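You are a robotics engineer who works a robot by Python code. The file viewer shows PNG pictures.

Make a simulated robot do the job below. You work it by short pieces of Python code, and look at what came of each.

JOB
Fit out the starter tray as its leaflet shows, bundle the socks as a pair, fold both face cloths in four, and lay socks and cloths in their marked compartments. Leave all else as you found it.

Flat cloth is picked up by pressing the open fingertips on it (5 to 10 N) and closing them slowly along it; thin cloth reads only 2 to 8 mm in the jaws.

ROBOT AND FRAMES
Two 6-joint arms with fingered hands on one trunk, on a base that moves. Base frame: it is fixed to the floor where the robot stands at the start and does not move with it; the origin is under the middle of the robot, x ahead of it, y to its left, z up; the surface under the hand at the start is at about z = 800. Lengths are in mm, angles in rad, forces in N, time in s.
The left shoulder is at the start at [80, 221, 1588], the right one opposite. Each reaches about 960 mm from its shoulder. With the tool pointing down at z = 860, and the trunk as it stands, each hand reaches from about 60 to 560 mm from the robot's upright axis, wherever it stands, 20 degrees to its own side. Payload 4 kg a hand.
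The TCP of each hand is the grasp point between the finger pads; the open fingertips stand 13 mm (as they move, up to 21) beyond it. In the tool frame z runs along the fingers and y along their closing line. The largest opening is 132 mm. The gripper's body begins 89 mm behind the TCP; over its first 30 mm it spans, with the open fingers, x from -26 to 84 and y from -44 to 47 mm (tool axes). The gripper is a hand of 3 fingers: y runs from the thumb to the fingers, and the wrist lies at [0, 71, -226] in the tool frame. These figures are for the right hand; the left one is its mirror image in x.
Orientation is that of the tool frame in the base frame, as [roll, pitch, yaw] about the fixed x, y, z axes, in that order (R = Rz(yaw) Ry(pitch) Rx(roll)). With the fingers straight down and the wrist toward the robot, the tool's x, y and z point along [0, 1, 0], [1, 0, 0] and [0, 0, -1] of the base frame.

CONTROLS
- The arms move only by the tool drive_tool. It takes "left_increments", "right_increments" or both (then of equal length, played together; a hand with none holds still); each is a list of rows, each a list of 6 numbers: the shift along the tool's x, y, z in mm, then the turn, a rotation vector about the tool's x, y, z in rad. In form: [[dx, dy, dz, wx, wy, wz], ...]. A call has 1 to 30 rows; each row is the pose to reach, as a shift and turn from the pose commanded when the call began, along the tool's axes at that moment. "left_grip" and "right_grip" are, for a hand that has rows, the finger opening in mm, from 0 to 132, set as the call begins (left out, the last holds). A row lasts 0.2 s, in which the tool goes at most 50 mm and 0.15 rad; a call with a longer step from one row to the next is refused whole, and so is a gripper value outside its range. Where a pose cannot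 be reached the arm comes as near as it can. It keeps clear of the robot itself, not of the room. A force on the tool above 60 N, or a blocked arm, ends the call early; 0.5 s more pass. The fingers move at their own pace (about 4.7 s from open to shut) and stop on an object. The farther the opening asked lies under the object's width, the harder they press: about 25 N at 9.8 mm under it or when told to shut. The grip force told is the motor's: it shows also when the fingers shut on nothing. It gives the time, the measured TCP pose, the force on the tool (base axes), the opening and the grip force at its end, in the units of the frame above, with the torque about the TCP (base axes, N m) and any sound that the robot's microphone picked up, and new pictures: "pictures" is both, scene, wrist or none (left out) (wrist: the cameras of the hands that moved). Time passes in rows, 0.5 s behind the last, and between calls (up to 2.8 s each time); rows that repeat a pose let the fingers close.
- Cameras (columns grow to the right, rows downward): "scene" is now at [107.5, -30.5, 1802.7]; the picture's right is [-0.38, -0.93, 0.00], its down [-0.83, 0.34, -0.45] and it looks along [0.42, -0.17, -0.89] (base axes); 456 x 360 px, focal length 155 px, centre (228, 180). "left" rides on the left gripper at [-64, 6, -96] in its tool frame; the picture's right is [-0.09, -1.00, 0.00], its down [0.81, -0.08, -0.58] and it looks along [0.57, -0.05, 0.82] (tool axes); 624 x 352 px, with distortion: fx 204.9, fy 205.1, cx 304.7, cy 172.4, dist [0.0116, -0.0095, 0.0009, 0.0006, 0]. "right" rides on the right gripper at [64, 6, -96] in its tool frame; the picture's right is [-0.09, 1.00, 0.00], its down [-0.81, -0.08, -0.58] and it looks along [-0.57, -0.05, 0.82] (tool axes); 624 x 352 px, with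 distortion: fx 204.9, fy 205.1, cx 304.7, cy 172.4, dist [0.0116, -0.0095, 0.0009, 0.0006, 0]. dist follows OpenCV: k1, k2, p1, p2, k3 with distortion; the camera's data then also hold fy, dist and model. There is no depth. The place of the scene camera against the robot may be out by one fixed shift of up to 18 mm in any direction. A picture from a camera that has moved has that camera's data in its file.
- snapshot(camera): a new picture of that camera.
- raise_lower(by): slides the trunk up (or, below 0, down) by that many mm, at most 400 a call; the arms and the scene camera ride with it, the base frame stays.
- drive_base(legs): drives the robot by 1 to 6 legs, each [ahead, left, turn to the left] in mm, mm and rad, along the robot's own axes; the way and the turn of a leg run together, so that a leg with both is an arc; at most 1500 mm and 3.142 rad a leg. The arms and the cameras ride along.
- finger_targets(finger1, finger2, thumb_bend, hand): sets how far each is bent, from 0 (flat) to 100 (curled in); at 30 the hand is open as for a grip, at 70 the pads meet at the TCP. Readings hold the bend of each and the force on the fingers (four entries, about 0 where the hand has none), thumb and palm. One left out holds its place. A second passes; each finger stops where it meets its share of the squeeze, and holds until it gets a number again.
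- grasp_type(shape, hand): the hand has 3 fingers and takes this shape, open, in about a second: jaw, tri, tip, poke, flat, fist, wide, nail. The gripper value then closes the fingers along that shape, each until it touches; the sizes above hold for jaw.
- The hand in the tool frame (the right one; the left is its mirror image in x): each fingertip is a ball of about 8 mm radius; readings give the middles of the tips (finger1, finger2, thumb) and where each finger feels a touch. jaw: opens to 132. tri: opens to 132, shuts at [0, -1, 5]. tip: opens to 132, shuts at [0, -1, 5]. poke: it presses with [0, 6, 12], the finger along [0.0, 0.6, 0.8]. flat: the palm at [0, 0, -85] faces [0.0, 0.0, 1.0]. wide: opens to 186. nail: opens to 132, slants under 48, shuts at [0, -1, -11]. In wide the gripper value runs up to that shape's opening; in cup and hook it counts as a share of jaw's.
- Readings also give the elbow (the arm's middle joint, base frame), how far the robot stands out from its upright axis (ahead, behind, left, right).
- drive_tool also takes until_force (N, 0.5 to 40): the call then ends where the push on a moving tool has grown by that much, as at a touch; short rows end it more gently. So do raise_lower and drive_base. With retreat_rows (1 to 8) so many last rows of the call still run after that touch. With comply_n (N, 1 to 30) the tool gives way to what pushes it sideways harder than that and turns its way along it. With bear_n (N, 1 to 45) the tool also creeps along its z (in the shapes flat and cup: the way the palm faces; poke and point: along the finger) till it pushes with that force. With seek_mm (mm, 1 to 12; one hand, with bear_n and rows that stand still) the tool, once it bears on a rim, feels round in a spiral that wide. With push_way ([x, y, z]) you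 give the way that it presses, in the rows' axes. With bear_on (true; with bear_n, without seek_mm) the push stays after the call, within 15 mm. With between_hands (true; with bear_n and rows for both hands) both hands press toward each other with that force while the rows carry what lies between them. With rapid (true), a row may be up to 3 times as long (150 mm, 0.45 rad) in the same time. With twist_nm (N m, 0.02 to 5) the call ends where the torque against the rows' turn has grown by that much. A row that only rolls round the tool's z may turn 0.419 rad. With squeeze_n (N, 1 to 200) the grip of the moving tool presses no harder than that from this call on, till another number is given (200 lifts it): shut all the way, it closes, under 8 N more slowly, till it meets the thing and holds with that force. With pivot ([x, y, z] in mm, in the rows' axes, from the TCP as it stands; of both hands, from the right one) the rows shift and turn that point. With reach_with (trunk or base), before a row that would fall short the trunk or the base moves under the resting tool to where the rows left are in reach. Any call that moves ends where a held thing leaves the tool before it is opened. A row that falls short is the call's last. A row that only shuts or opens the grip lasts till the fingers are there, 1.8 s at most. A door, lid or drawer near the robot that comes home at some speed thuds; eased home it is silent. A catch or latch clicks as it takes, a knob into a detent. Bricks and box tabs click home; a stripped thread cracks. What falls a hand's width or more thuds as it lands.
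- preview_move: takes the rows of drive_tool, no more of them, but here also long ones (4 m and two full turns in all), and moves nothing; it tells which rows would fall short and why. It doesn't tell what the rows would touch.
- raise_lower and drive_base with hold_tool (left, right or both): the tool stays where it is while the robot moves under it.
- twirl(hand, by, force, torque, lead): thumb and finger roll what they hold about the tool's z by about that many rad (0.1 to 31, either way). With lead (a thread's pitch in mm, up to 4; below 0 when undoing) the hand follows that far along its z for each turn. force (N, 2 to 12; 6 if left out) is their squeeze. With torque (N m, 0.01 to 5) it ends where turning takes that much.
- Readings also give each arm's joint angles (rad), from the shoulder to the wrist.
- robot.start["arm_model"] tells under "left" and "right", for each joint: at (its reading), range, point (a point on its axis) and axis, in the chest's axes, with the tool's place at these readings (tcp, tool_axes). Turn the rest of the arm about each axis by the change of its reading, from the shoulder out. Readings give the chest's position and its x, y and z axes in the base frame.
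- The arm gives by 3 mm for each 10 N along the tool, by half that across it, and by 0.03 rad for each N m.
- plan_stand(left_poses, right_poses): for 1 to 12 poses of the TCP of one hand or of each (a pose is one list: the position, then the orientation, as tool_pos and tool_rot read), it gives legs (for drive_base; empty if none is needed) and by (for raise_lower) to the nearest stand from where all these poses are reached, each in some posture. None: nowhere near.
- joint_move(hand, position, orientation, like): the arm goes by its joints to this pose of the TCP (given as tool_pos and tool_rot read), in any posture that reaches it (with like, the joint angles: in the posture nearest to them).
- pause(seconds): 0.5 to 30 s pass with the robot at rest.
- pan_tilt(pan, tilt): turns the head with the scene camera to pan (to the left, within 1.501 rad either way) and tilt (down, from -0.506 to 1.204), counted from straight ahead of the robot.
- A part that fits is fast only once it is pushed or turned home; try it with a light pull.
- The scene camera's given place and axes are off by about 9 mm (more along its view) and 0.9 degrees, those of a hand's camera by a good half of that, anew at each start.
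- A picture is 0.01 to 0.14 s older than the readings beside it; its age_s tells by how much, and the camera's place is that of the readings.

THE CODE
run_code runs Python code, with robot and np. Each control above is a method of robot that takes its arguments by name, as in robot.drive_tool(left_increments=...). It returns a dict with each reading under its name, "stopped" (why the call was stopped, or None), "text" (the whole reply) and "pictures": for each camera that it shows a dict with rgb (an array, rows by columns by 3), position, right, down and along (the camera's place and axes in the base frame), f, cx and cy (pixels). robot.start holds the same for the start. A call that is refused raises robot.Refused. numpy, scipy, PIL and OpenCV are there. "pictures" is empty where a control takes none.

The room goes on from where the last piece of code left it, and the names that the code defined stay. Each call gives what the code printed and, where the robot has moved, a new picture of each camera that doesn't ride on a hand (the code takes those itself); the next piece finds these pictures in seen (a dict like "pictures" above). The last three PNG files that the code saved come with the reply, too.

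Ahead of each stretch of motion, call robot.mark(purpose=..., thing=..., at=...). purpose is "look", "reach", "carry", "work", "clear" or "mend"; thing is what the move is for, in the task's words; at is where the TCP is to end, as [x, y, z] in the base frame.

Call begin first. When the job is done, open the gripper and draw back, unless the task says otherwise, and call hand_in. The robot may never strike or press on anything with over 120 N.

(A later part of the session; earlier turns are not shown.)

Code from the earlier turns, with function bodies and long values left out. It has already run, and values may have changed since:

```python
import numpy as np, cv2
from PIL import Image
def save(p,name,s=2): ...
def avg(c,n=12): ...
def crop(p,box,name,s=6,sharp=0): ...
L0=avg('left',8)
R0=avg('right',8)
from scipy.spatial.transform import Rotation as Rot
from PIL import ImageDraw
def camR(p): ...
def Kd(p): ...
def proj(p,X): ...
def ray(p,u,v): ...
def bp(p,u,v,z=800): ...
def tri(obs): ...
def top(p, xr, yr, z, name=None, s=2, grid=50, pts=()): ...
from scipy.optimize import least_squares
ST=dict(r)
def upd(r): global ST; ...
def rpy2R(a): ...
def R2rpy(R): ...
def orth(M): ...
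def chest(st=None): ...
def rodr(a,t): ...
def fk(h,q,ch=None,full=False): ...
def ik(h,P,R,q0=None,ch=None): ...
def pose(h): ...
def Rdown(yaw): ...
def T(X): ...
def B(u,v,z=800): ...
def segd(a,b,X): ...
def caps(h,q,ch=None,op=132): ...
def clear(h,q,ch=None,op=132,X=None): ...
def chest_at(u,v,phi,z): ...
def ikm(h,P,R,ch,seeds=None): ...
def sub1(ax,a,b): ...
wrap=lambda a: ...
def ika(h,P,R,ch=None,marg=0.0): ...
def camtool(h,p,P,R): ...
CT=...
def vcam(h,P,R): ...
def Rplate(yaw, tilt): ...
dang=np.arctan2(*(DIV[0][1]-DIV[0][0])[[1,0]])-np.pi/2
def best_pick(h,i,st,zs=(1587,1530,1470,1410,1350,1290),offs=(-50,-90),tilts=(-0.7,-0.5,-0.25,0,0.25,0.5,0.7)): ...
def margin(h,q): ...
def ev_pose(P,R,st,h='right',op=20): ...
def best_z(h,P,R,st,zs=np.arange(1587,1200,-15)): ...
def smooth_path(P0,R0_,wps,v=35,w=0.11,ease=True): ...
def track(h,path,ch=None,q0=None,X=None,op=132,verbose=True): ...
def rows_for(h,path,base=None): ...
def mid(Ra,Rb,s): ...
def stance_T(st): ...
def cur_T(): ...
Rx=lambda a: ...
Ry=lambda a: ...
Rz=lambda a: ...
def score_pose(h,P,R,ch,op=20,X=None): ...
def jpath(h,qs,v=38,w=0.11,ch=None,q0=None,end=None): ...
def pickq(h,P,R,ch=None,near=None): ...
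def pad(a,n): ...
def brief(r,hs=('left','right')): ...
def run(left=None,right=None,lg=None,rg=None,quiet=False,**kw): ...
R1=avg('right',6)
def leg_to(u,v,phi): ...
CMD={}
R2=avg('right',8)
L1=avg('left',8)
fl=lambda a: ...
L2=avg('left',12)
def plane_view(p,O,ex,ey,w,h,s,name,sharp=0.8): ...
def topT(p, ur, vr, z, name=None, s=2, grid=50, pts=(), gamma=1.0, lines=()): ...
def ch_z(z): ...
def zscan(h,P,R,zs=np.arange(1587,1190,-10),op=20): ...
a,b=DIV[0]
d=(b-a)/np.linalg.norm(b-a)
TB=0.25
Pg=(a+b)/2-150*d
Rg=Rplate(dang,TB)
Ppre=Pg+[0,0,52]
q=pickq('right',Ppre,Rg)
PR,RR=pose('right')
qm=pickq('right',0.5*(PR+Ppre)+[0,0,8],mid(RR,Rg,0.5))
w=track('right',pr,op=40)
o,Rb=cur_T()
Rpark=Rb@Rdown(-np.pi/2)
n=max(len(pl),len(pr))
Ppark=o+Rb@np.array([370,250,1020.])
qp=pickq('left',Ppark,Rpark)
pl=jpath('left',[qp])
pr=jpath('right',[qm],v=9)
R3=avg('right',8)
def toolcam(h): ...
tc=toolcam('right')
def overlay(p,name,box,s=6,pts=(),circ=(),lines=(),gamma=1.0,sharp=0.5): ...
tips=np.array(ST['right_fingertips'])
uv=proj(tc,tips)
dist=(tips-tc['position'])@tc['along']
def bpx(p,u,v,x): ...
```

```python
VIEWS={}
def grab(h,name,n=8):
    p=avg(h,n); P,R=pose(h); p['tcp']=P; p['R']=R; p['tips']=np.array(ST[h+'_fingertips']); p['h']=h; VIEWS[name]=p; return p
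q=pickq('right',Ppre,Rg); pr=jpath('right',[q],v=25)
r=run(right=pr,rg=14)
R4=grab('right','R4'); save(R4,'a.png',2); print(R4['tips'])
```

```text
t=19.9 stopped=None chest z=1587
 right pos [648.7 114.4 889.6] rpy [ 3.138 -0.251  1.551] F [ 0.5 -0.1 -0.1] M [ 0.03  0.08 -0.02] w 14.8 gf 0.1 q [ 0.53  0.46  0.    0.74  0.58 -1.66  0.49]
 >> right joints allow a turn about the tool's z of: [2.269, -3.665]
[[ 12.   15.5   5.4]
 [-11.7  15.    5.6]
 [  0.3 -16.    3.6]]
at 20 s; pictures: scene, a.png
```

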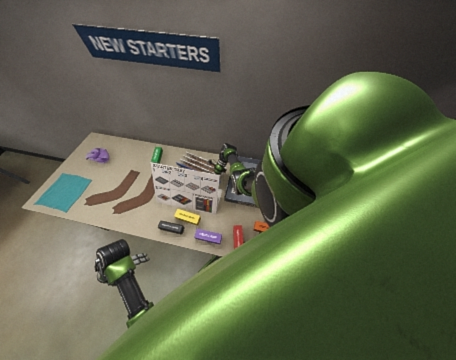

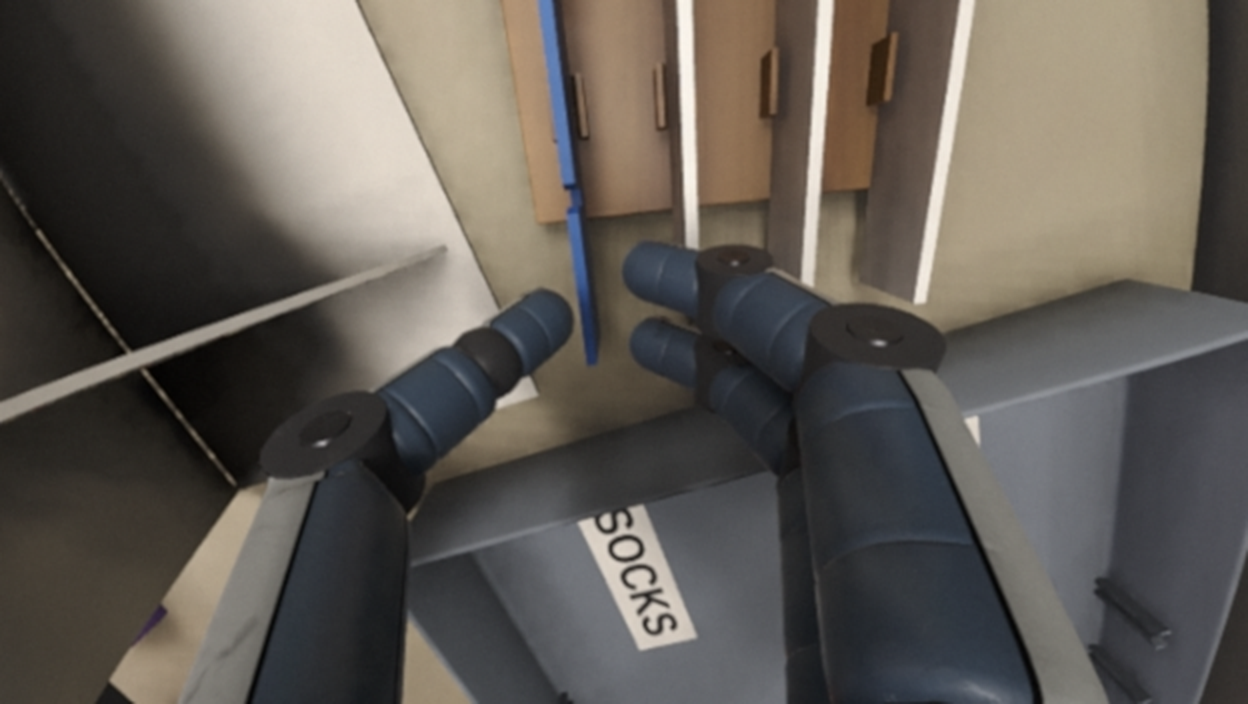

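```python
VIEWS.update(R0=R0,R1=R1,R2=R2,R3=R3,L0=L0,L1=L1,L2=L2)
for k in VIEWS: VIEWS[k]['h']='right' if k[0]=='R' else 'left'
def subpix(p,u,v,w=3):
    g=cv2.cvtColor(p['rgb'],cv2.COLOR_RGB2GRAY).astype(np.float32)
    c=cv2.cornerSubPix(g,np.array([[[u-.5,v-.5]]],np.float32),(w,w),(-1,-1),(3,60,1e-3))[0,0]+0.5
    return c if np.linalg.norm(c-[u,v])<2.0 else np.array([u,v])
OBS={}
def ob(name,view,u,v,ref=True,s=2):
    c=subpix(VIEWS[view],u/s,v/s) if ref else np.array([u/s,v/s]); OBS.setdefault(name,{})[view]=np.array(c,float)
for n,(u,v) in dict(C1=(610,151),C2=(663,131),C3=(707,311),C4=(664,330),S1=(315,260),S2=(388,232),S3=(489,417),S4=(433,443),LB=(249,115)).items(): ob(n,'R2',u,v)
for n,(u,v) in dict(S3=(599,506),S4=(549,526),LB=(421,257),C2=(800,240),RK=(403,62),FIN=(314,94)).items(): ob(n,'R3',u,v,n not in('FIN',))
for n,(u,v) in dict(S3=(696,636),S4=(641,650),LB=(538,394),RK=(537,221),FIN=(447,248)).items(): ob(n,'R4',u,v,n not in('FIN',))
ob('O1','R1',280,160); ob('O1','R0',562,338); ob('O2','R1',266,16); ob('O2','R0',670,316)
overlay(R4,'a.png',(240,0,500,200),5,[OBS[k]['R4'] for k in OBS if 'R4' in OBS[k]])
overlay(R3,'b.png',(140,0,420,280),4,[OBS[k]['R3'] for k in OBS if 'R3' in OBS[k]])
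overlay(R2,'c.png',(110,30,380,240),5,[OBS[k]['R2'] for k in OBS if 'R2' in OBS[k]])
```

```text
at 20 s; pictures: a.png, b.png, c.png
```

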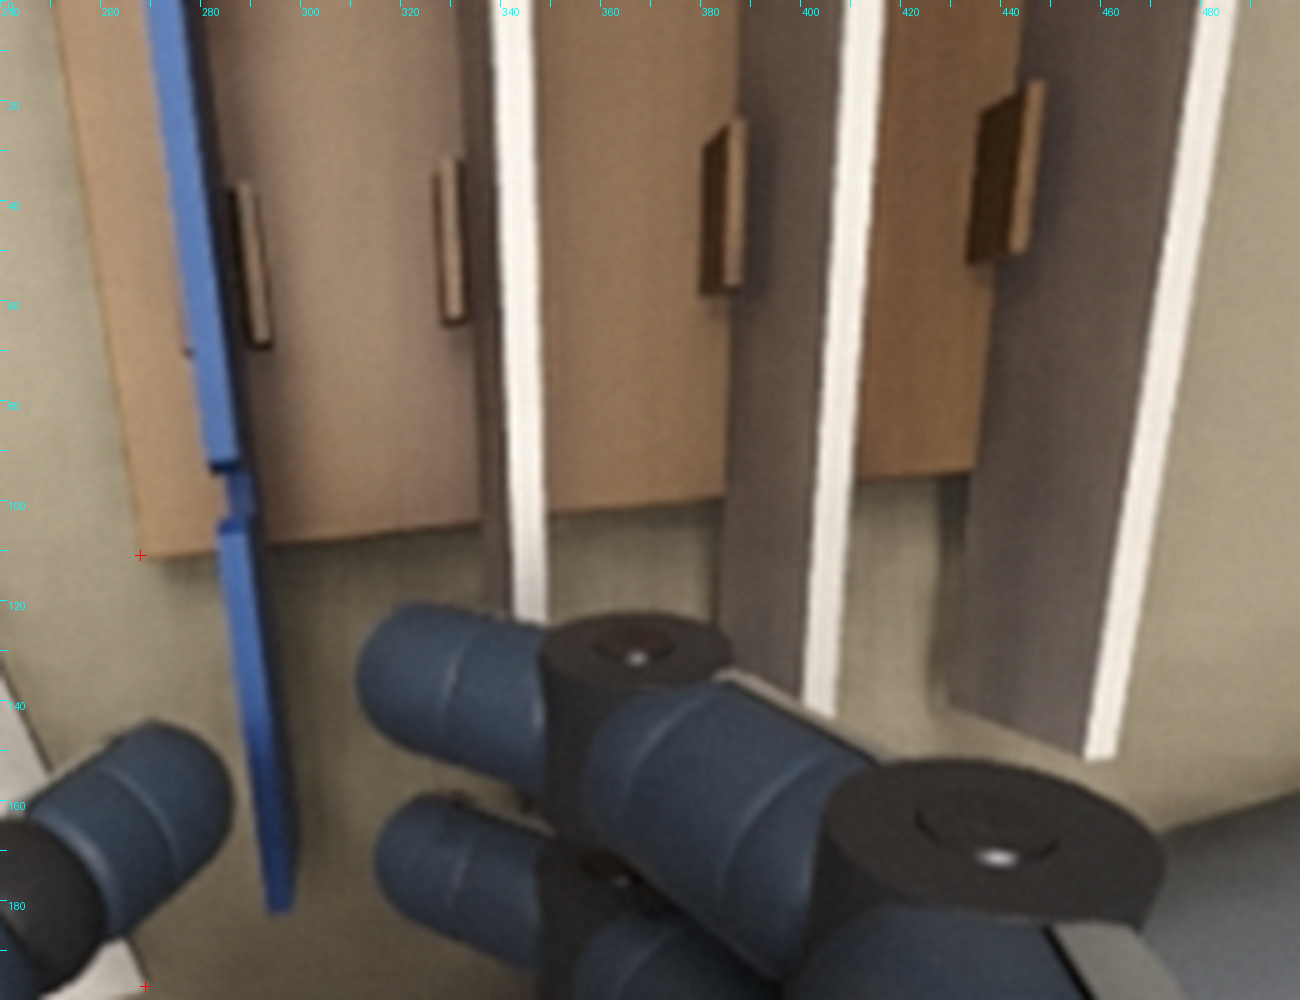

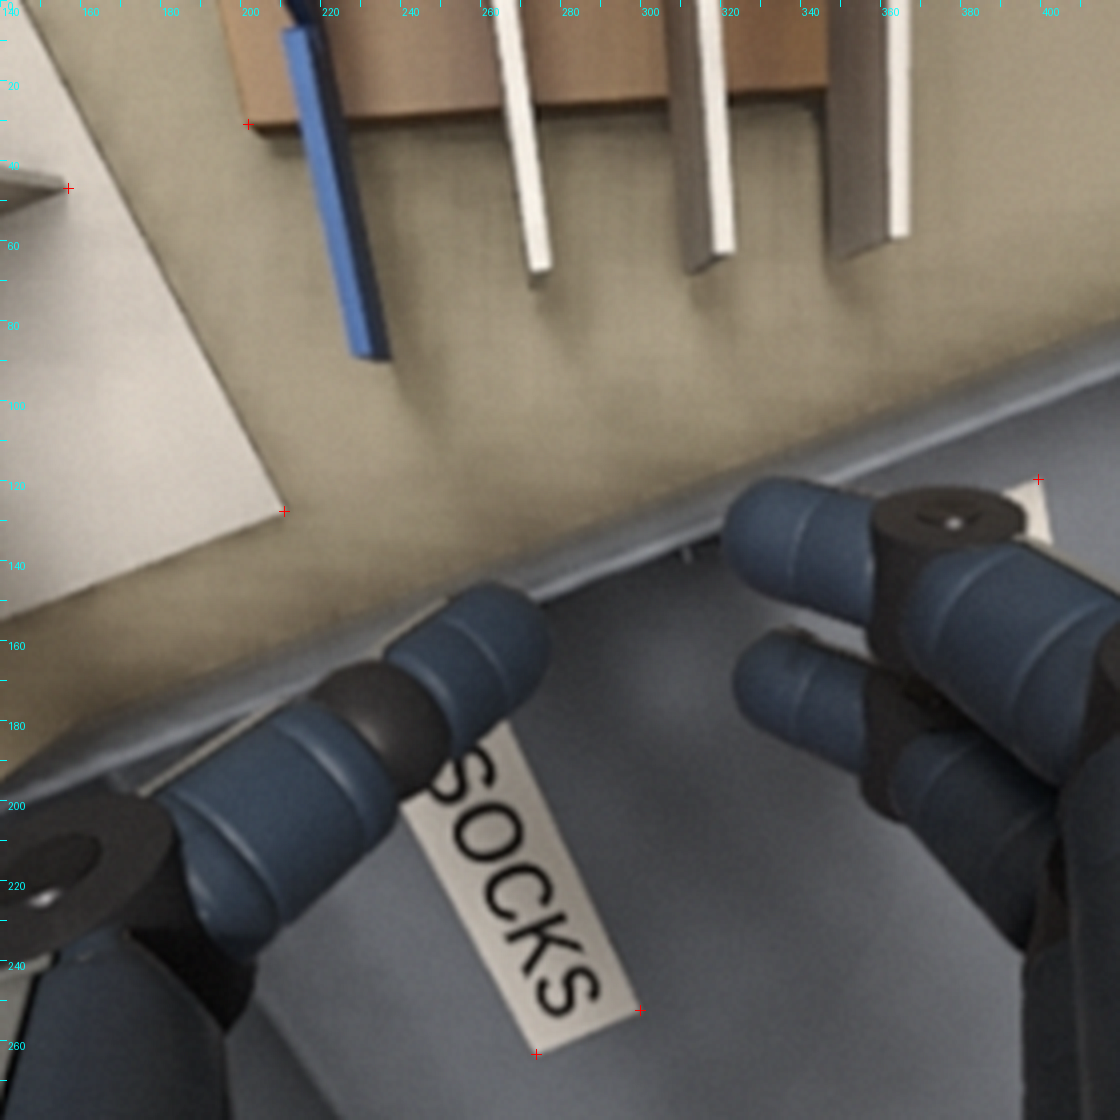

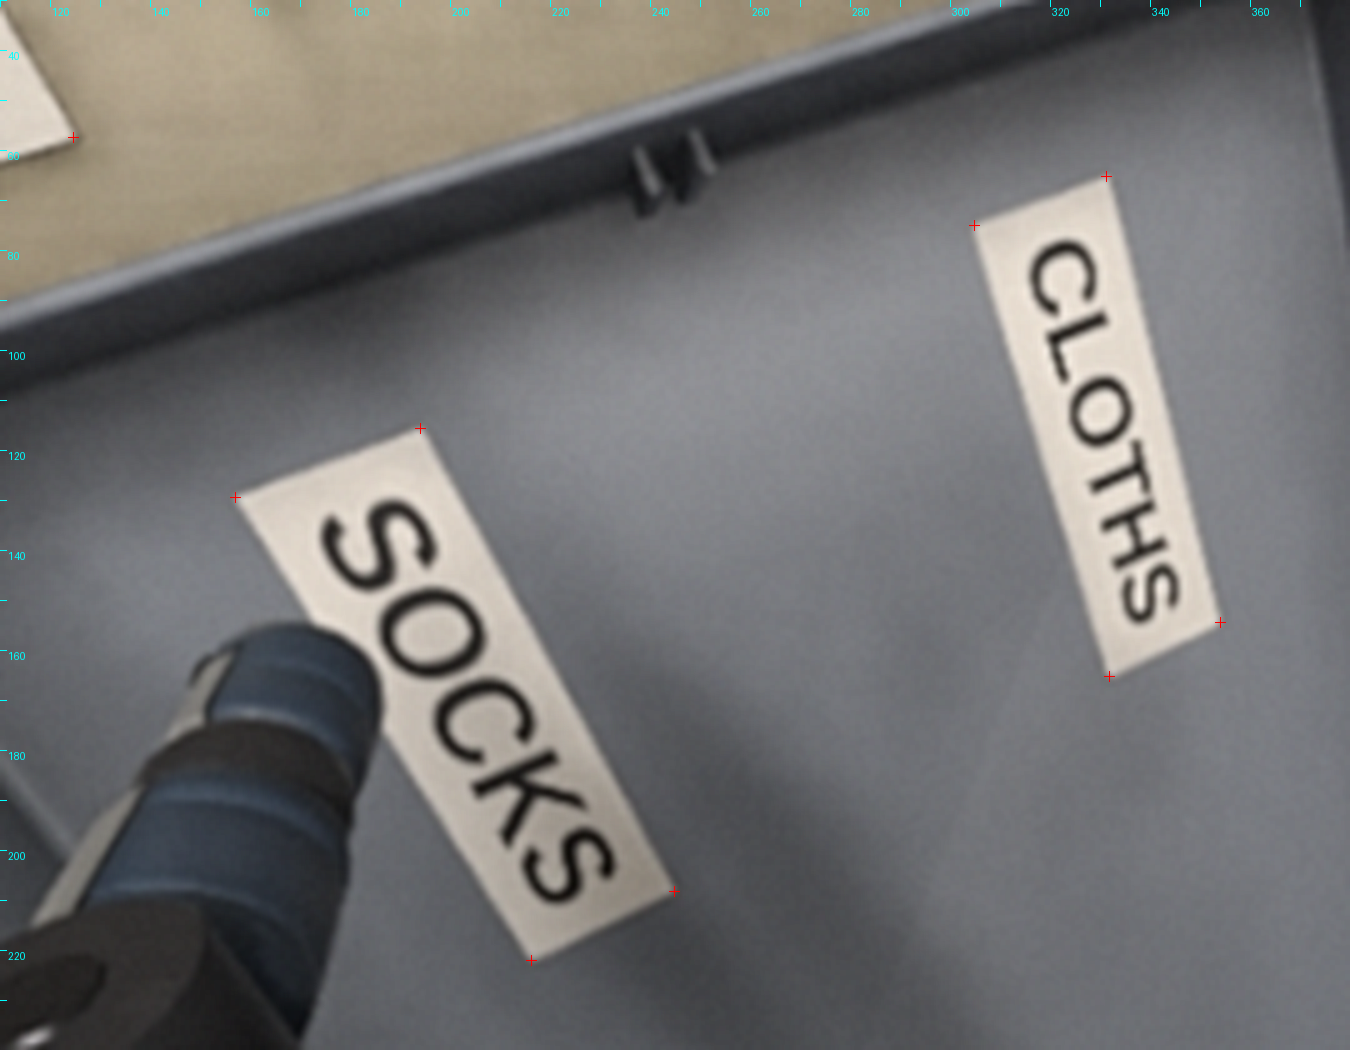

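```python
for n,(u,v) in dict(BE=(295.8,182.2),BS=(286,106.0),W2=(404,143.2),W3=(460,151.6)).items(): ob(n,'R4',u,v,False,1)
for n,(u,v) in dict(BE=(230.3,88.8),BS=(213.3,7.3),W2=(321.2,63.2),W3=(365,59.2)).items(): ob(n,'R3',u,v,False,1)
TIPOBS={'right':[(R4['tips'][0],(326,135)),(R4['tips'][1],(327.7,171.7)),(R4['tips'][2],(272.7,158.7)),(tips[0],(335,134)),(tips[1],(336,171)),(tips[2],(263.3,159.7))],'left':[]}
DEL={'right':np.zeros(6),'left':np.zeros(6)}
def cal(p,d=None):
    d=DEL[p['h']] if d is None else d
    M=camR(p); q=dict(p); q['position']=p['position']+M@d[:3]; M=M@Rot.from_rotvec(d[3:]).as_matrix()
    q.update(right=M[:,0],down=M[:,1],along=M[:,2]); return q
ZPRI={}
def bundle(h,wt=1.0,verbose=True):
    ob_={n:{v:x for v,x in o.items() if VIEWS[v]['h']==h} for n,o in OBS.items()}
    names=[n for n,o in ob_.items() if len(o)>=2]; vs=sorted({v for n in names for v in ob_[n]})
    X0=np.array([tri([(cal(VIEWS[v]),*x) for v,x in ob_[n].items()])[0] for n in names]); tcam=toolcam(h); tcam['h']=h
    def f(x):
        d=np.r_[x[:3],x[3:6]/200]; dv=x[6:6+6*len(vs)].reshape(-1,6); X=x[6+6*len(vs):].reshape(-1,3); out=[x[:3]/3.0,x[3:6]/1.2,(dv[:,:3]/0.4).ravel(),(dv[:,3:]/0.4).ravel()]
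        cams={v:cal(VIEWS[v],d+np.r_[dv[i,:3],dv[i,3:]/200]) for i,v in enumerate(vs)}
        for n,Xi in zip(names,X):
            for v,uv in ob_[n].items(): out.append((proj(cams[v],Xi)[0]-uv)/0.4)
            if n in ZPRI: out.append([(Xi[2]-ZPRI[n][0])/ZPRI[n][1]])
        tcc=cal(tcam,d)
        for Xt,uv in TIPOBS[h]: out.append(wt*(proj(tcc,Xt)[0]-uv)/1.5)
        return np.concatenate(out)
    s=least_squares(f,np.r_[DEL[h][:3],DEL[h][3:]*200,np.zeros(6*len(vs)),X0.ravel()],loss='soft_l1')
    d=np.r_[s.x[:3],s.x[3:6]/200]; X=dict(zip(names,s.x[6+6*len(vs):].reshape(-1,3)))
    sd=np.sqrt(np.diag(np.linalg.pinv(s.jac.T@s.jac))[:6])
    if verbose:
        print('delta',d,'sd',sd,'cost',s.cost)
        for n in names: print(n,X[n].round(1),T(X[n]).round(1),[np.round(proj(cal(VIEWS[v],d),X[n])[0]-uv,1) for v,uv in ob_[n].items()])
        print('tips',[np.round(proj(cal(tcam,d),Xt)[0]-uv,1) for Xt,uv in TIPOBS[h]])
    return d,X
d_,X=bundle('right',0.0); d_,X=bundle('right',1.0); DEL['right']=d_
```

```text
delta [2.014 0.794 4.547 0.001 0.004 0.009] sd [2.55  2.391 4.507 0.99  1.425 1.859] cost 19.662180281521167
C2 [826.1  33.5 807. ] [ 814.3 -143.5  807. ] [array([ 0.5, -0.1]), array([-0.1, -0.2])]
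S3 [ 679.7 -134.1  805.4] [ 635.5 -276.   805.4] [array([ 0.4, -0.2]), array([-0.1,  0. ]), array([-0.3, -0. ])]
S4 [ 640.7 -142.2  806.1] [ 595.6 -275.7  806.1] [array([ 0.5, -0.2]), array([-0.2,  0. ]), array([-0.2, -0. ])]
LB [605.3  54.5 802.5] [603.  -75.9 802.5] [array([0.8, 0.1]), array([-0.2, -0.5]), array([-0.4,  0.2])]
RK [622.1 140.8 811.2] [637.8   4.9 811.2] [array([-0.7, -0.5]), array([0.1, 0.2])]
FIN [576.8 133.9 801.7] [592.1   7.8 801.7] [array([-0.6, -0.5]), array([-0.1,  0.2])]
O1 [ 456.3 -402.4  848.2] [ 360.  -490.4  848.2] [array([ 0.4, -0.3]), array([-0.9,  0. ])]
O2 [ 505.7 -394.3  850.5] [ 409.9 -493.1  850.5] [array([0.1, 0.7]), array([1. , 0.1])]
BE [640.8  87.8 848.2] [644.8 -51.  848.2] [array([-0.2,  0.1]), array([-0.4, -0.4])]
BS [641.8 144.5 849. ] [657.9   4.2 849. ] [array([-0.1,  0.3]), array([-0.5, -0.7])]
W2 [732.4 102.6 824.1] [737.4 -56.  824.1] [array([-0.9,  0.4]), array([ 4.3, -0.6])]
W3 [761.2  99.  849.8] [764.8 -65.7 849.8] [array([-0.6,  0.3]), array([-0.1, -0.4])]
tips [array([0.1, 4.4]), array([-1. ,  3.9]), array([-1.8,  6.4]), array([-0.9,  4.9]), array([-1.1,  5.2]), array([-0.9,  6.2])]
delta [1.566 3.644 2.837 0.001 0.001 0.015] sd [0.755 0.715 1.828 0.942 1.091 0.965] cost 22.020988605148062
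C2 [823.9  31.  810.8] [ 811.6 -145.5  810.8] [array([ 0.4, -0. ]), array([-0.1, -0.2])]
S3 [ 677.3 -134.5  809.1] [ 633.  -275.9  809.1] [array([ 0.3, -0.1]), array([-0.1,  0.1]), array([-0.2, -0.1])]
S4 [ 638.4 -142.4  809.8] [ 593.4 -275.3  809.8] [array([ 0.4, -0.1]), array([-0.2,  0. ]), array([-0.1, -0. ])]
LB [604.4  53.4 806.1] [601.9 -76.8 806.1] [array([0.7, 0.1]), array([-0.3, -0.5]), array([-0.3,  0.2])]
RK [621.6 139.1 814.7] [637.    3.3 814.7] [array([-0.7, -0.5]), array([0.2, 0.2])]
FIN [576.6 132.5 805.4] [591.6   6.5 805.4] [array([-0.6, -0.5]), array([-0. ,  0.2])]
O1 [ 455.1 -402.3  852.9] [ 358.8 -490.1  852.9] [array([ 0.5, -0.7]), array([-1.7, -0. ])]
O2 [ 504.  -394.6  855.2] [ 408.2 -493.   855.2] [array([0.2, 0.2]), array([0.3, 0.1])]
BE [639.9  86.1 851.4] [643.6 -52.4 851.4] [array([-0.1,  0.1]), array([-0.4, -0.4])]
BS [641.3 142.6 852.3] [657.    2.5 852.3] [array([-0.1,  0.2]), array([-0.5, -0.6])]
W2 [731.2 100.3 827.4] [735.8 -58.  827.4] [array([-0.9,  0.3]), array([ 4.3, -0.6])]
W3 [760.   96.5 853. ] [763.1 -67.8 853. ] [array([-0.4,  0.2]), array([-0.1, -0.4])]
tips [array([ 0.7, -0.5]), array([-0.1, -1. ]), array([-0.2,  1.7]), array([-0.3, -0.1]), array([-0.4,  0.2]), array([0.8, 1.6])]
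at 20 s; pictures: none, as the robot has not moved
```

```python
del OBS['W2']['R4']
ZPRI['LB']=(803,1.5); ZPRI['FIN']=(803,1.5)
d_,X=bundle('right',1.0); DEL['right']=d_
tc=toolcam('right'); tc['h']='right'; tcc=cal(tc); print(tcc['position'])
for x in (19,21):
    print(x,'knuckle1 c,l,r',bpx(tcc,367.3,129.7,x),bpx(tcc,348.3,129.7,x),bpx(tcc,386.7,130,x),'knuckle2',bpx(tcc,438.5,168,x+1),bpx(tcc,473,172,x+1))
print('thumb',bpx(tcc,245,179,0),bpx(tcc,163,215,9))
c4=cal(R4)
zt=X['BE'][2]
for n,pp in dict(blue=[(272.8,0.5),(284.2,90),(295.8,182)],w1=[(342.7,0.5),(346,120)],w2=[(412.6,0.5),(404.3,135)],w3=[(483.3,0.5),(460,151)]).items():
    print(n,[bp(c4,u,v,zt).round(1) for u,v in pp])
print('tabs',bp(c4,289,37,828),bp(c4,292.5,68,828),bp(c4,427,139,813))
```

```text
delta [1.479 3.491 3.816 0.001 0.002 0.013] sd [0.775 0.698 1.389 0.935 1.138 0.881] cost 11.240527822467044
C2 [824.7  30.9 808.8] [ 812.3 -145.8  808.8] [array([0.4, 0.1]), array([-0.2, -0.2])]
S3 [ 677.9 -135.7  807.2] [ 633.3 -277.2  807.2] [array([0.4, 0. ]), array([-0.1,  0.1]), array([-0.2, -0.2])]
S4 [ 638.9 -143.7  807.8] [ 593.5 -276.7  807.8] [array([0.4, 0. ]), array([-0.2,  0. ]), array([-0.2, -0.2])]
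LB [604.2  52.8 803.8] [601.6 -77.3 803.8] [array([0.8, 0.5]), array([-0.2, -0.4]), array([-0.4, -0.1])]
RK [621.3 139.  812.4] [636.7   3.3 812.4] [array([-0.6, -0.3]), array([ 0.1, -0.1])]
FIN [576.  132.3 803. ] [591.    6.4 803. ] [array([-0.5, -0.3]), array([-0. , -0.1])]
O1 [ 454.8 -402.7  852. ] [ 358.5 -490.5  852. ] [array([ 0.5, -0.9]), array([-2., -0.])]
O2 [ 503.8 -394.9  854.3] [ 407.9 -493.3  854.3] [array([ 0.3, -0. ]), array([0., 0.])]
BE [639.9  85.8 849.6] [643.5 -52.7 849.6] [array([-0.2, -0.1]), array([-0.3, -0.3])]
BS [641.1 142.6 850.2] [656.8   2.5 850.2] [array([-0.1, -0. ]), array([-0.5, -0.5])]
W3 [760.3  96.5 851.5] [763.4 -67.9 851.5] [array([-0.4,  0. ]), array([-0. , -0.4])]
tips [array([ 1. , -0.5]), array([ 0. , -0.7]), array([-0.4,  1.8]), array([ 0. , -0.1]), array([-0.2,  0.5]), array([0.5, 1.7])]
[ 59.026   7.364 -95.067]
19 knuckle1 c,l,r [19.    32.5   -8.717] [19.    24.383 -6.677] [ 19.     40.315 -11.008] knuckle2 [ 20.     45.026 -43.207] [ 20.     52.966 -46.574]
21 knuckle1 c,l,r [ 21.     31.244 -13.032] [ 21.     23.533 -11.094] [ 21.     38.669 -15.208] knuckle2 [ 22.     43.096 -45.865] [ 22.     50.629 -49.06 ]
thumb [  0.    -28.237 -11.516] [  9.    -49.057 -42.136]
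blue [array([642.4, 201.2, 849.6]), array([641.5, 152.7, 849.6]), array([640. ,  85.9, 849.6])]
w1 [array([682.7, 196.1, 849.6]), array([681.2, 128.3, 849.6])]
w2 [array([722.7, 191.1, 849.6]), array([721.6, 112.9, 849.6])]
w3 [array([763.4, 186.4, 849.6]), array([761.9,  96.3, 849.6])]
tabs [648.016 187.133 828.   ] [647.687 167.516 828.   ] [757.914  98.203 813.   ]
at 20 s; pictures: none, as the robot has not moved
```

```python
Rg=Rplate(-0.018,TB); Pg=np.array([639.8,122.8,844.5])
print(zscan('right',Pg,Rg)[:8])
P1=Pg+[0,0,40]; print(zscan('right',P1,Rg)[:3])
robot.mark(purpose='reach',thing='blue divider',at=fl(Pg))
r=run(right=smooth_path(*pose('right'),[(P1,Rg)],v=8))
def lift(by,**kw):
    z0=ST['chest position'][2]
    r=upd(robot.raise_lower(by=float(by),**kw)); dz=r['chest position'][2]-z0
    for h in ('left','right'):
        if CMD.get(h) is not None and r['stopped'] is None: CMD[h]=(CMD[h][0]+[0,0,dz],CMD[h][1])
        else: CMD[h]=None
    return r
r=lift(-25,until_force=5); brief(r,('right',))
R5=grab('right','R5'); save(R5,'a.png',2)
c5=cal(R5); overlay(R5,'b.png',(220,60,420,230),6,lines=[proj(c5,[[640,85.9,849.6],[642.4,201.2,849.6]])])
```

```text
['1567:c57 e0.41 w0.52', '1557:c49 e0.55 w0.45', '1547:c43 e0.65 w0.40', '1537:c39 e0.73 w0.35', '1527:c36 e0.80 w0.31', '1517:c33 e0.86 w0.28', '1507:c31 e0.92 w0.25', '1497:c30 e0.97 w0.21']
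['1587:c58 e0.65 w0.40', '1577:c58 e0.73 w0.35', '1567:c58 e0.80 w0.31']
t=20.8 stopped=None chest z=1587
 right pos [640.4 121.7 884.3] rpy [ 3.138 -0.251  1.553] F [ 0.5 -0.3  0. ] M [ 0.07  0.06 -0.03] w 14.8 gf 0.0 q [ 0.51  0.47  0.    0.72  0.59 -1.63  0.5 ]
 >> right joints allow a turn about the tool's z of: [2.269, -3.84]
t=22.9 stopped=None chest z=1563
 right pos [640.5 122.2 859.2] rpy [ 3.14  -0.25   1.552] F [ 0.4 -0.5  0.2] M [ 0.08  0.07 -0.03] w 14.8 gf 0.1 q [ 0.51  0.48  0.    0.7   0.59 -1.63  0.49]
at 23 s; pictures: scene, a.png, b.png
```

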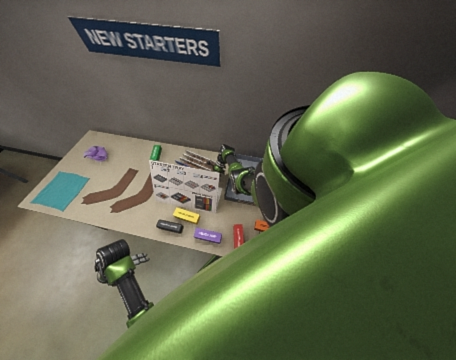

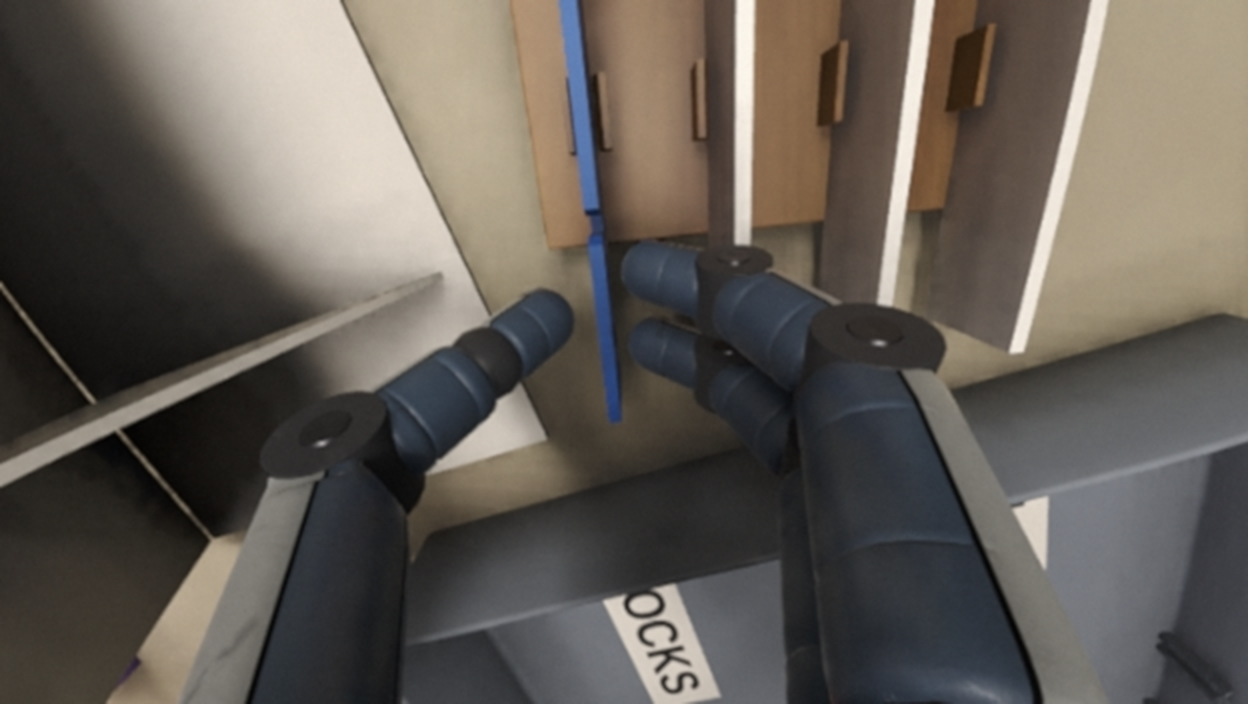

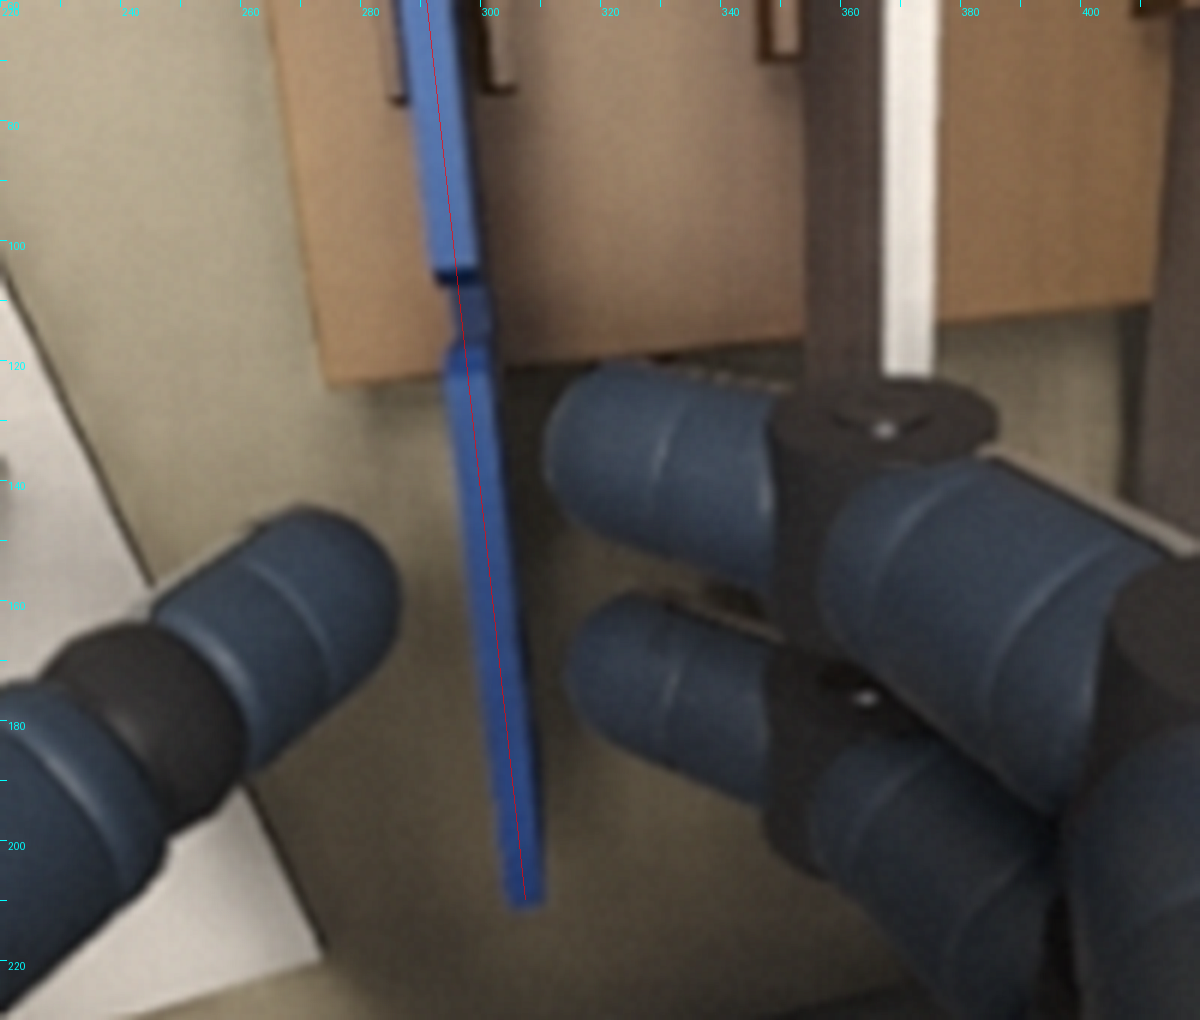

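```python
r=lift(-14.7,until_force=4); brief(r,('right',)); print(ST['right_finger forces'])
if r['stopped'] is None:
    Pc=CMD['right'][0]+[0.8,0,0]
    r=run(right=[(Pc,Rg)]*3,rg=0,squeeze_n=25); print(ST['right_finger forces'],ST['right_fingertips'])
R6=grab('right','R6'); save(R6,'a.png',2)
```

```text
t=24.5 stopped=None chest z=1548
 right pos [640.3 122.1 844.3] rpy [ 3.14  -0.25   1.552] F [ 0.4 -0.4  0. ] M [0.09 0.06 0.  ] w 14.8 gf 0.0 q [ 0.51  0.48  0.    0.7   0.59 -1.62  0.49]
[0.0, 0.1, 0.1, 0.0, 0.1, 0.0]
t=26.0 stopped=None chest z=1548
 right pos [641.1 121.5 844.1] rpy [ 3.14 -0.25  1.55] F [ 0.4 -0.4 -0.1] M [ 0.09  0.05 -0.04] w 1.6 gf 24.5 q [ 0.52  0.48  0.    0.69  0.59 -1.62  0.49]
 >> right joints allow a turn about the tool's z of: [2.269, -3.84]
[12.2, 11.7, 0.1, 0.1, 23.9, 0.0] [[12.7, 8.6, 5.2], [-12.0, 7.7, 5.3], [0.5, -6.5, 2.7]]
at 26 s; pictures: scene, a.png
```

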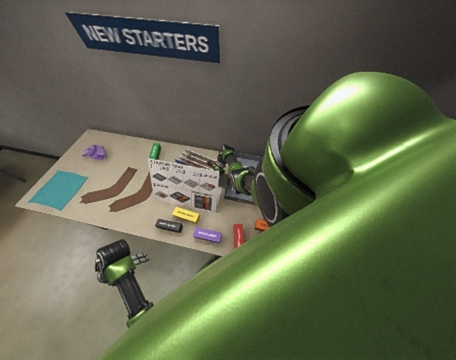

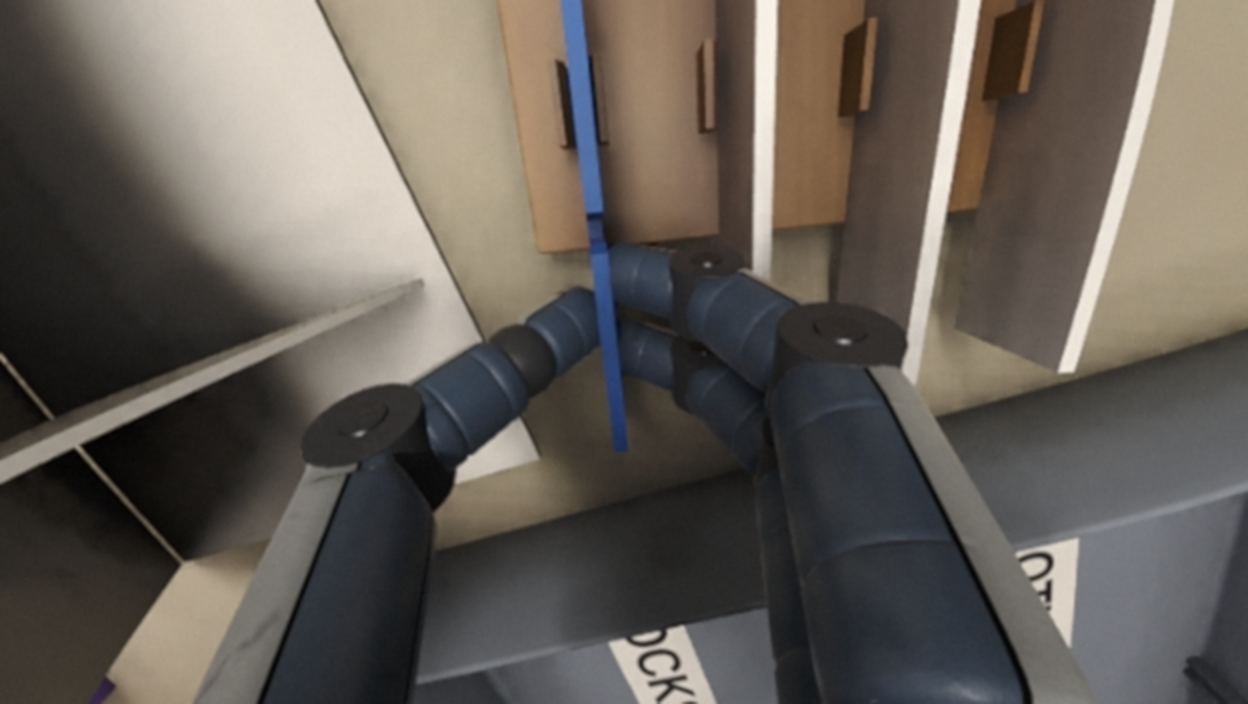

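```python
robot.mark(purpose='carry',thing='blue divider',at=fl(B(700,-460,839)))
r=lift(32,until_force=6); brief(r,('right',)); print(ST['right_finger forces'],ST['right_fingertips'])
R7=grab('right','R7'); save(R7,'a.png',2)
overlay(R7,'b.png',(240,0,380,240),5)
```

```text
t=28.7 stopped=None chest z=1579
 right pos [641.4 122.3 875.9] rpy [ 3.14  -0.248  1.552] F [ 0.6  0.1 -0.7] M [-0.03  0.09 -0.02] w 1.6 gf 24.7 q [ 0.51  0.48  0.    0.7   0.59 -1.63  0.49]
[12.0, 12.5, 0.0, 0.0, 24.5, 0.0] [[12.7, 8.6, 5.2], [-11.8, 8.3, 4.0], [0.5, -6.5, 2.7]]
at 29 s; pictures: scene, a.png, b.png
```

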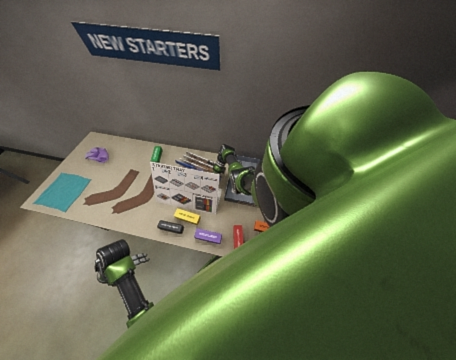

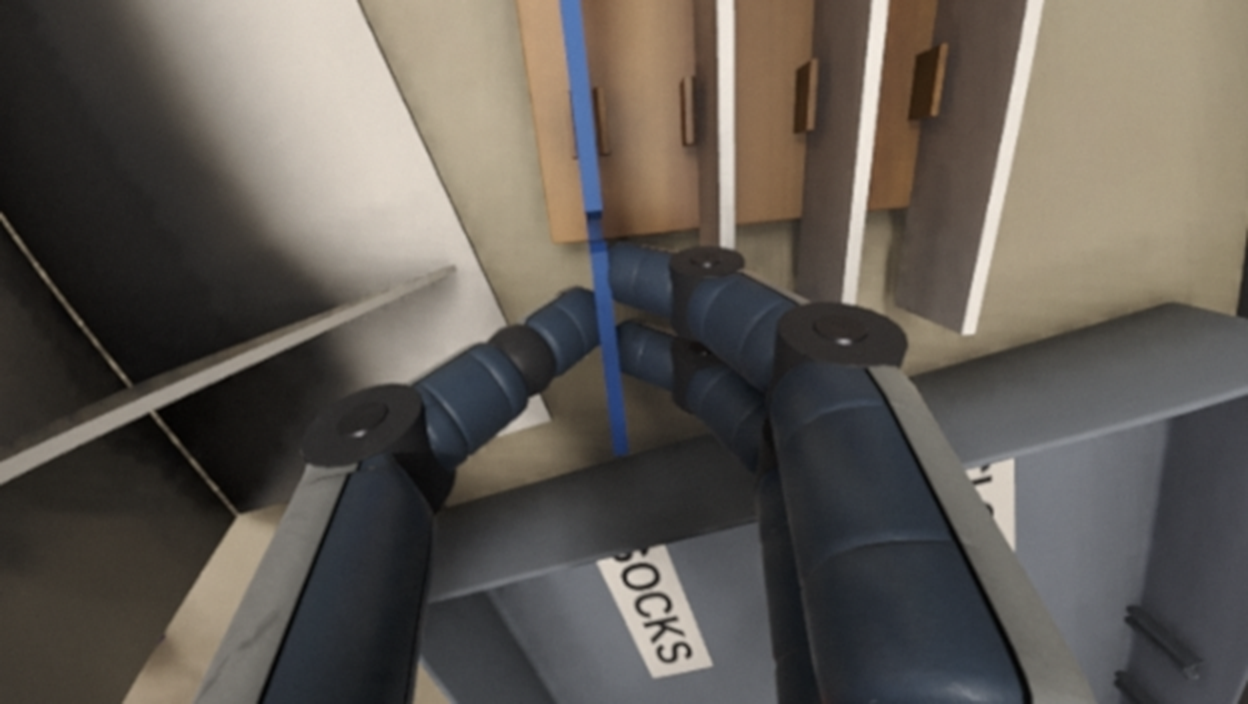

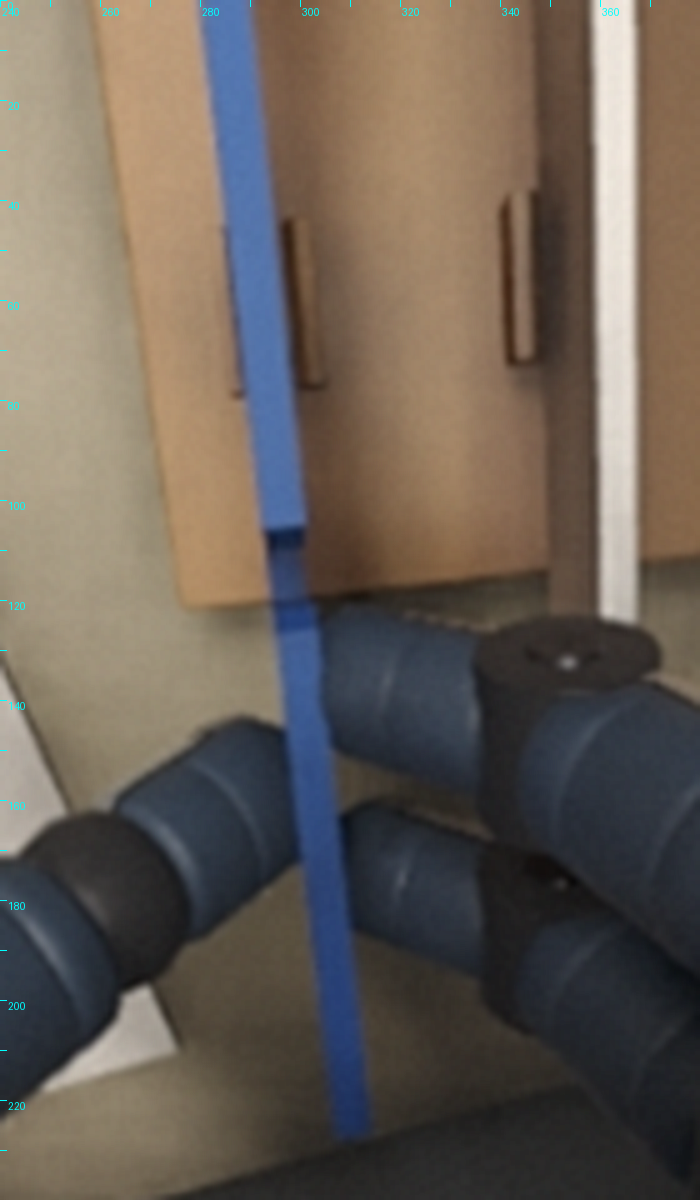

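```python
from scipy.ndimage import map_coordinates
def prof(p,a,b,n,ch):
    t=np.linspace(0,1,n); xs=a[0]+(b[0]-a[0])*t-.5; ys=a[1]+(b[1]-a[1])*t-.5
    A=p['rgb'].astype(float); g=ch(A); return map_coordinates(g,[ys,xs],order=3),t
blue=lambda A:A[...,2]-A[...,0]
def strip(p,rows,c0,ch=blue,hw=10):
    out=[]
    for r_ in rows:
        c=c0(r_); y,t=prof(p,(c-hw,r_),(c+hw,r_),hw*20+1,ch); xs=c-hw+2*hw*t; g=np.gradient(y)
        i=np.argmax(g[:len(g)//2+10]); j=len(g)//2-10+np.argmin(g[len(g)//2-10:]); out.append((r_,xs[i],xs[j]))
    return np.array(out)
for nm,p in (('R6',R6),('R7',R7)):
    s=strip(p,list(range(3,100,4))+list(range(195,222,3)),lambda r_:285.5+r_*0.108)
    print(nm,'centre',np.polyfit(s[:,0],s[:,1:].mean(1),1),'width',np.polyfit(s[:,0],s[:,2]-s[:,1],1))
    y,t=prof(p,(285.5+95*.108,95),(285.5+235*.108,235),1401,lambda A:A[...,2]); g=np.gradient(y); rr=95+140*t
    from scipy.signal import find_peaks
    pk,_=find_peaks(np.abs(g),height=0.35); print([(round(rr[i],1),round(g[i],1)) for i in pk])
S5=avg('scene',10); crop(S5,(150,130,250,200),'a.png',12,0.6)
overlay(R6,'b.png',(270,90,330,135),14); overlay(R7,'c.png',(270,90,330,135),14)
```

```text
R6 centre [  0.112 285.372] width [-0.019 11.63 ]
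[(np.float64(106.4), np.float64(-5.2)), (np.float64(110.1), np.float64(1.6)), (np.float64(114.9), np.float64(0.5)), (np.float64(118.8), np.float64(-1.0)), (np.float64(121.5), np.float64(1.2)), (np.float64(127.0), np.float64(2.2)), (np.float64(190.8), np.float64(0.4)), (np.float64(226.9), np.float64(-1.3))]
R7 centre [  0.114 284.812] width [-0.013 10.483]
[(np.float64(105.6), np.float64(-4.2)), (np.float64(109.9), np.float64(1.3)), (np.float64(111.6), np.float64(0.4)), (np.float64(113.9), np.float64(0.4)), (np.float64(119.7), np.float64(-1.0)), (np.float64(121.8), np.float64(1.3)), (np.float64(126.3), np.float64(1.4)), (np.float64(151.9), np.float64(-0.4)), (np.float64(221.8), np.float64(-0.4)), (np.float64(225.3), np.float64(-0.6)), (np.float64(227.6), np.float64(-1.9))]
at 29 s; pictures: a.png, b.png, c.png
```

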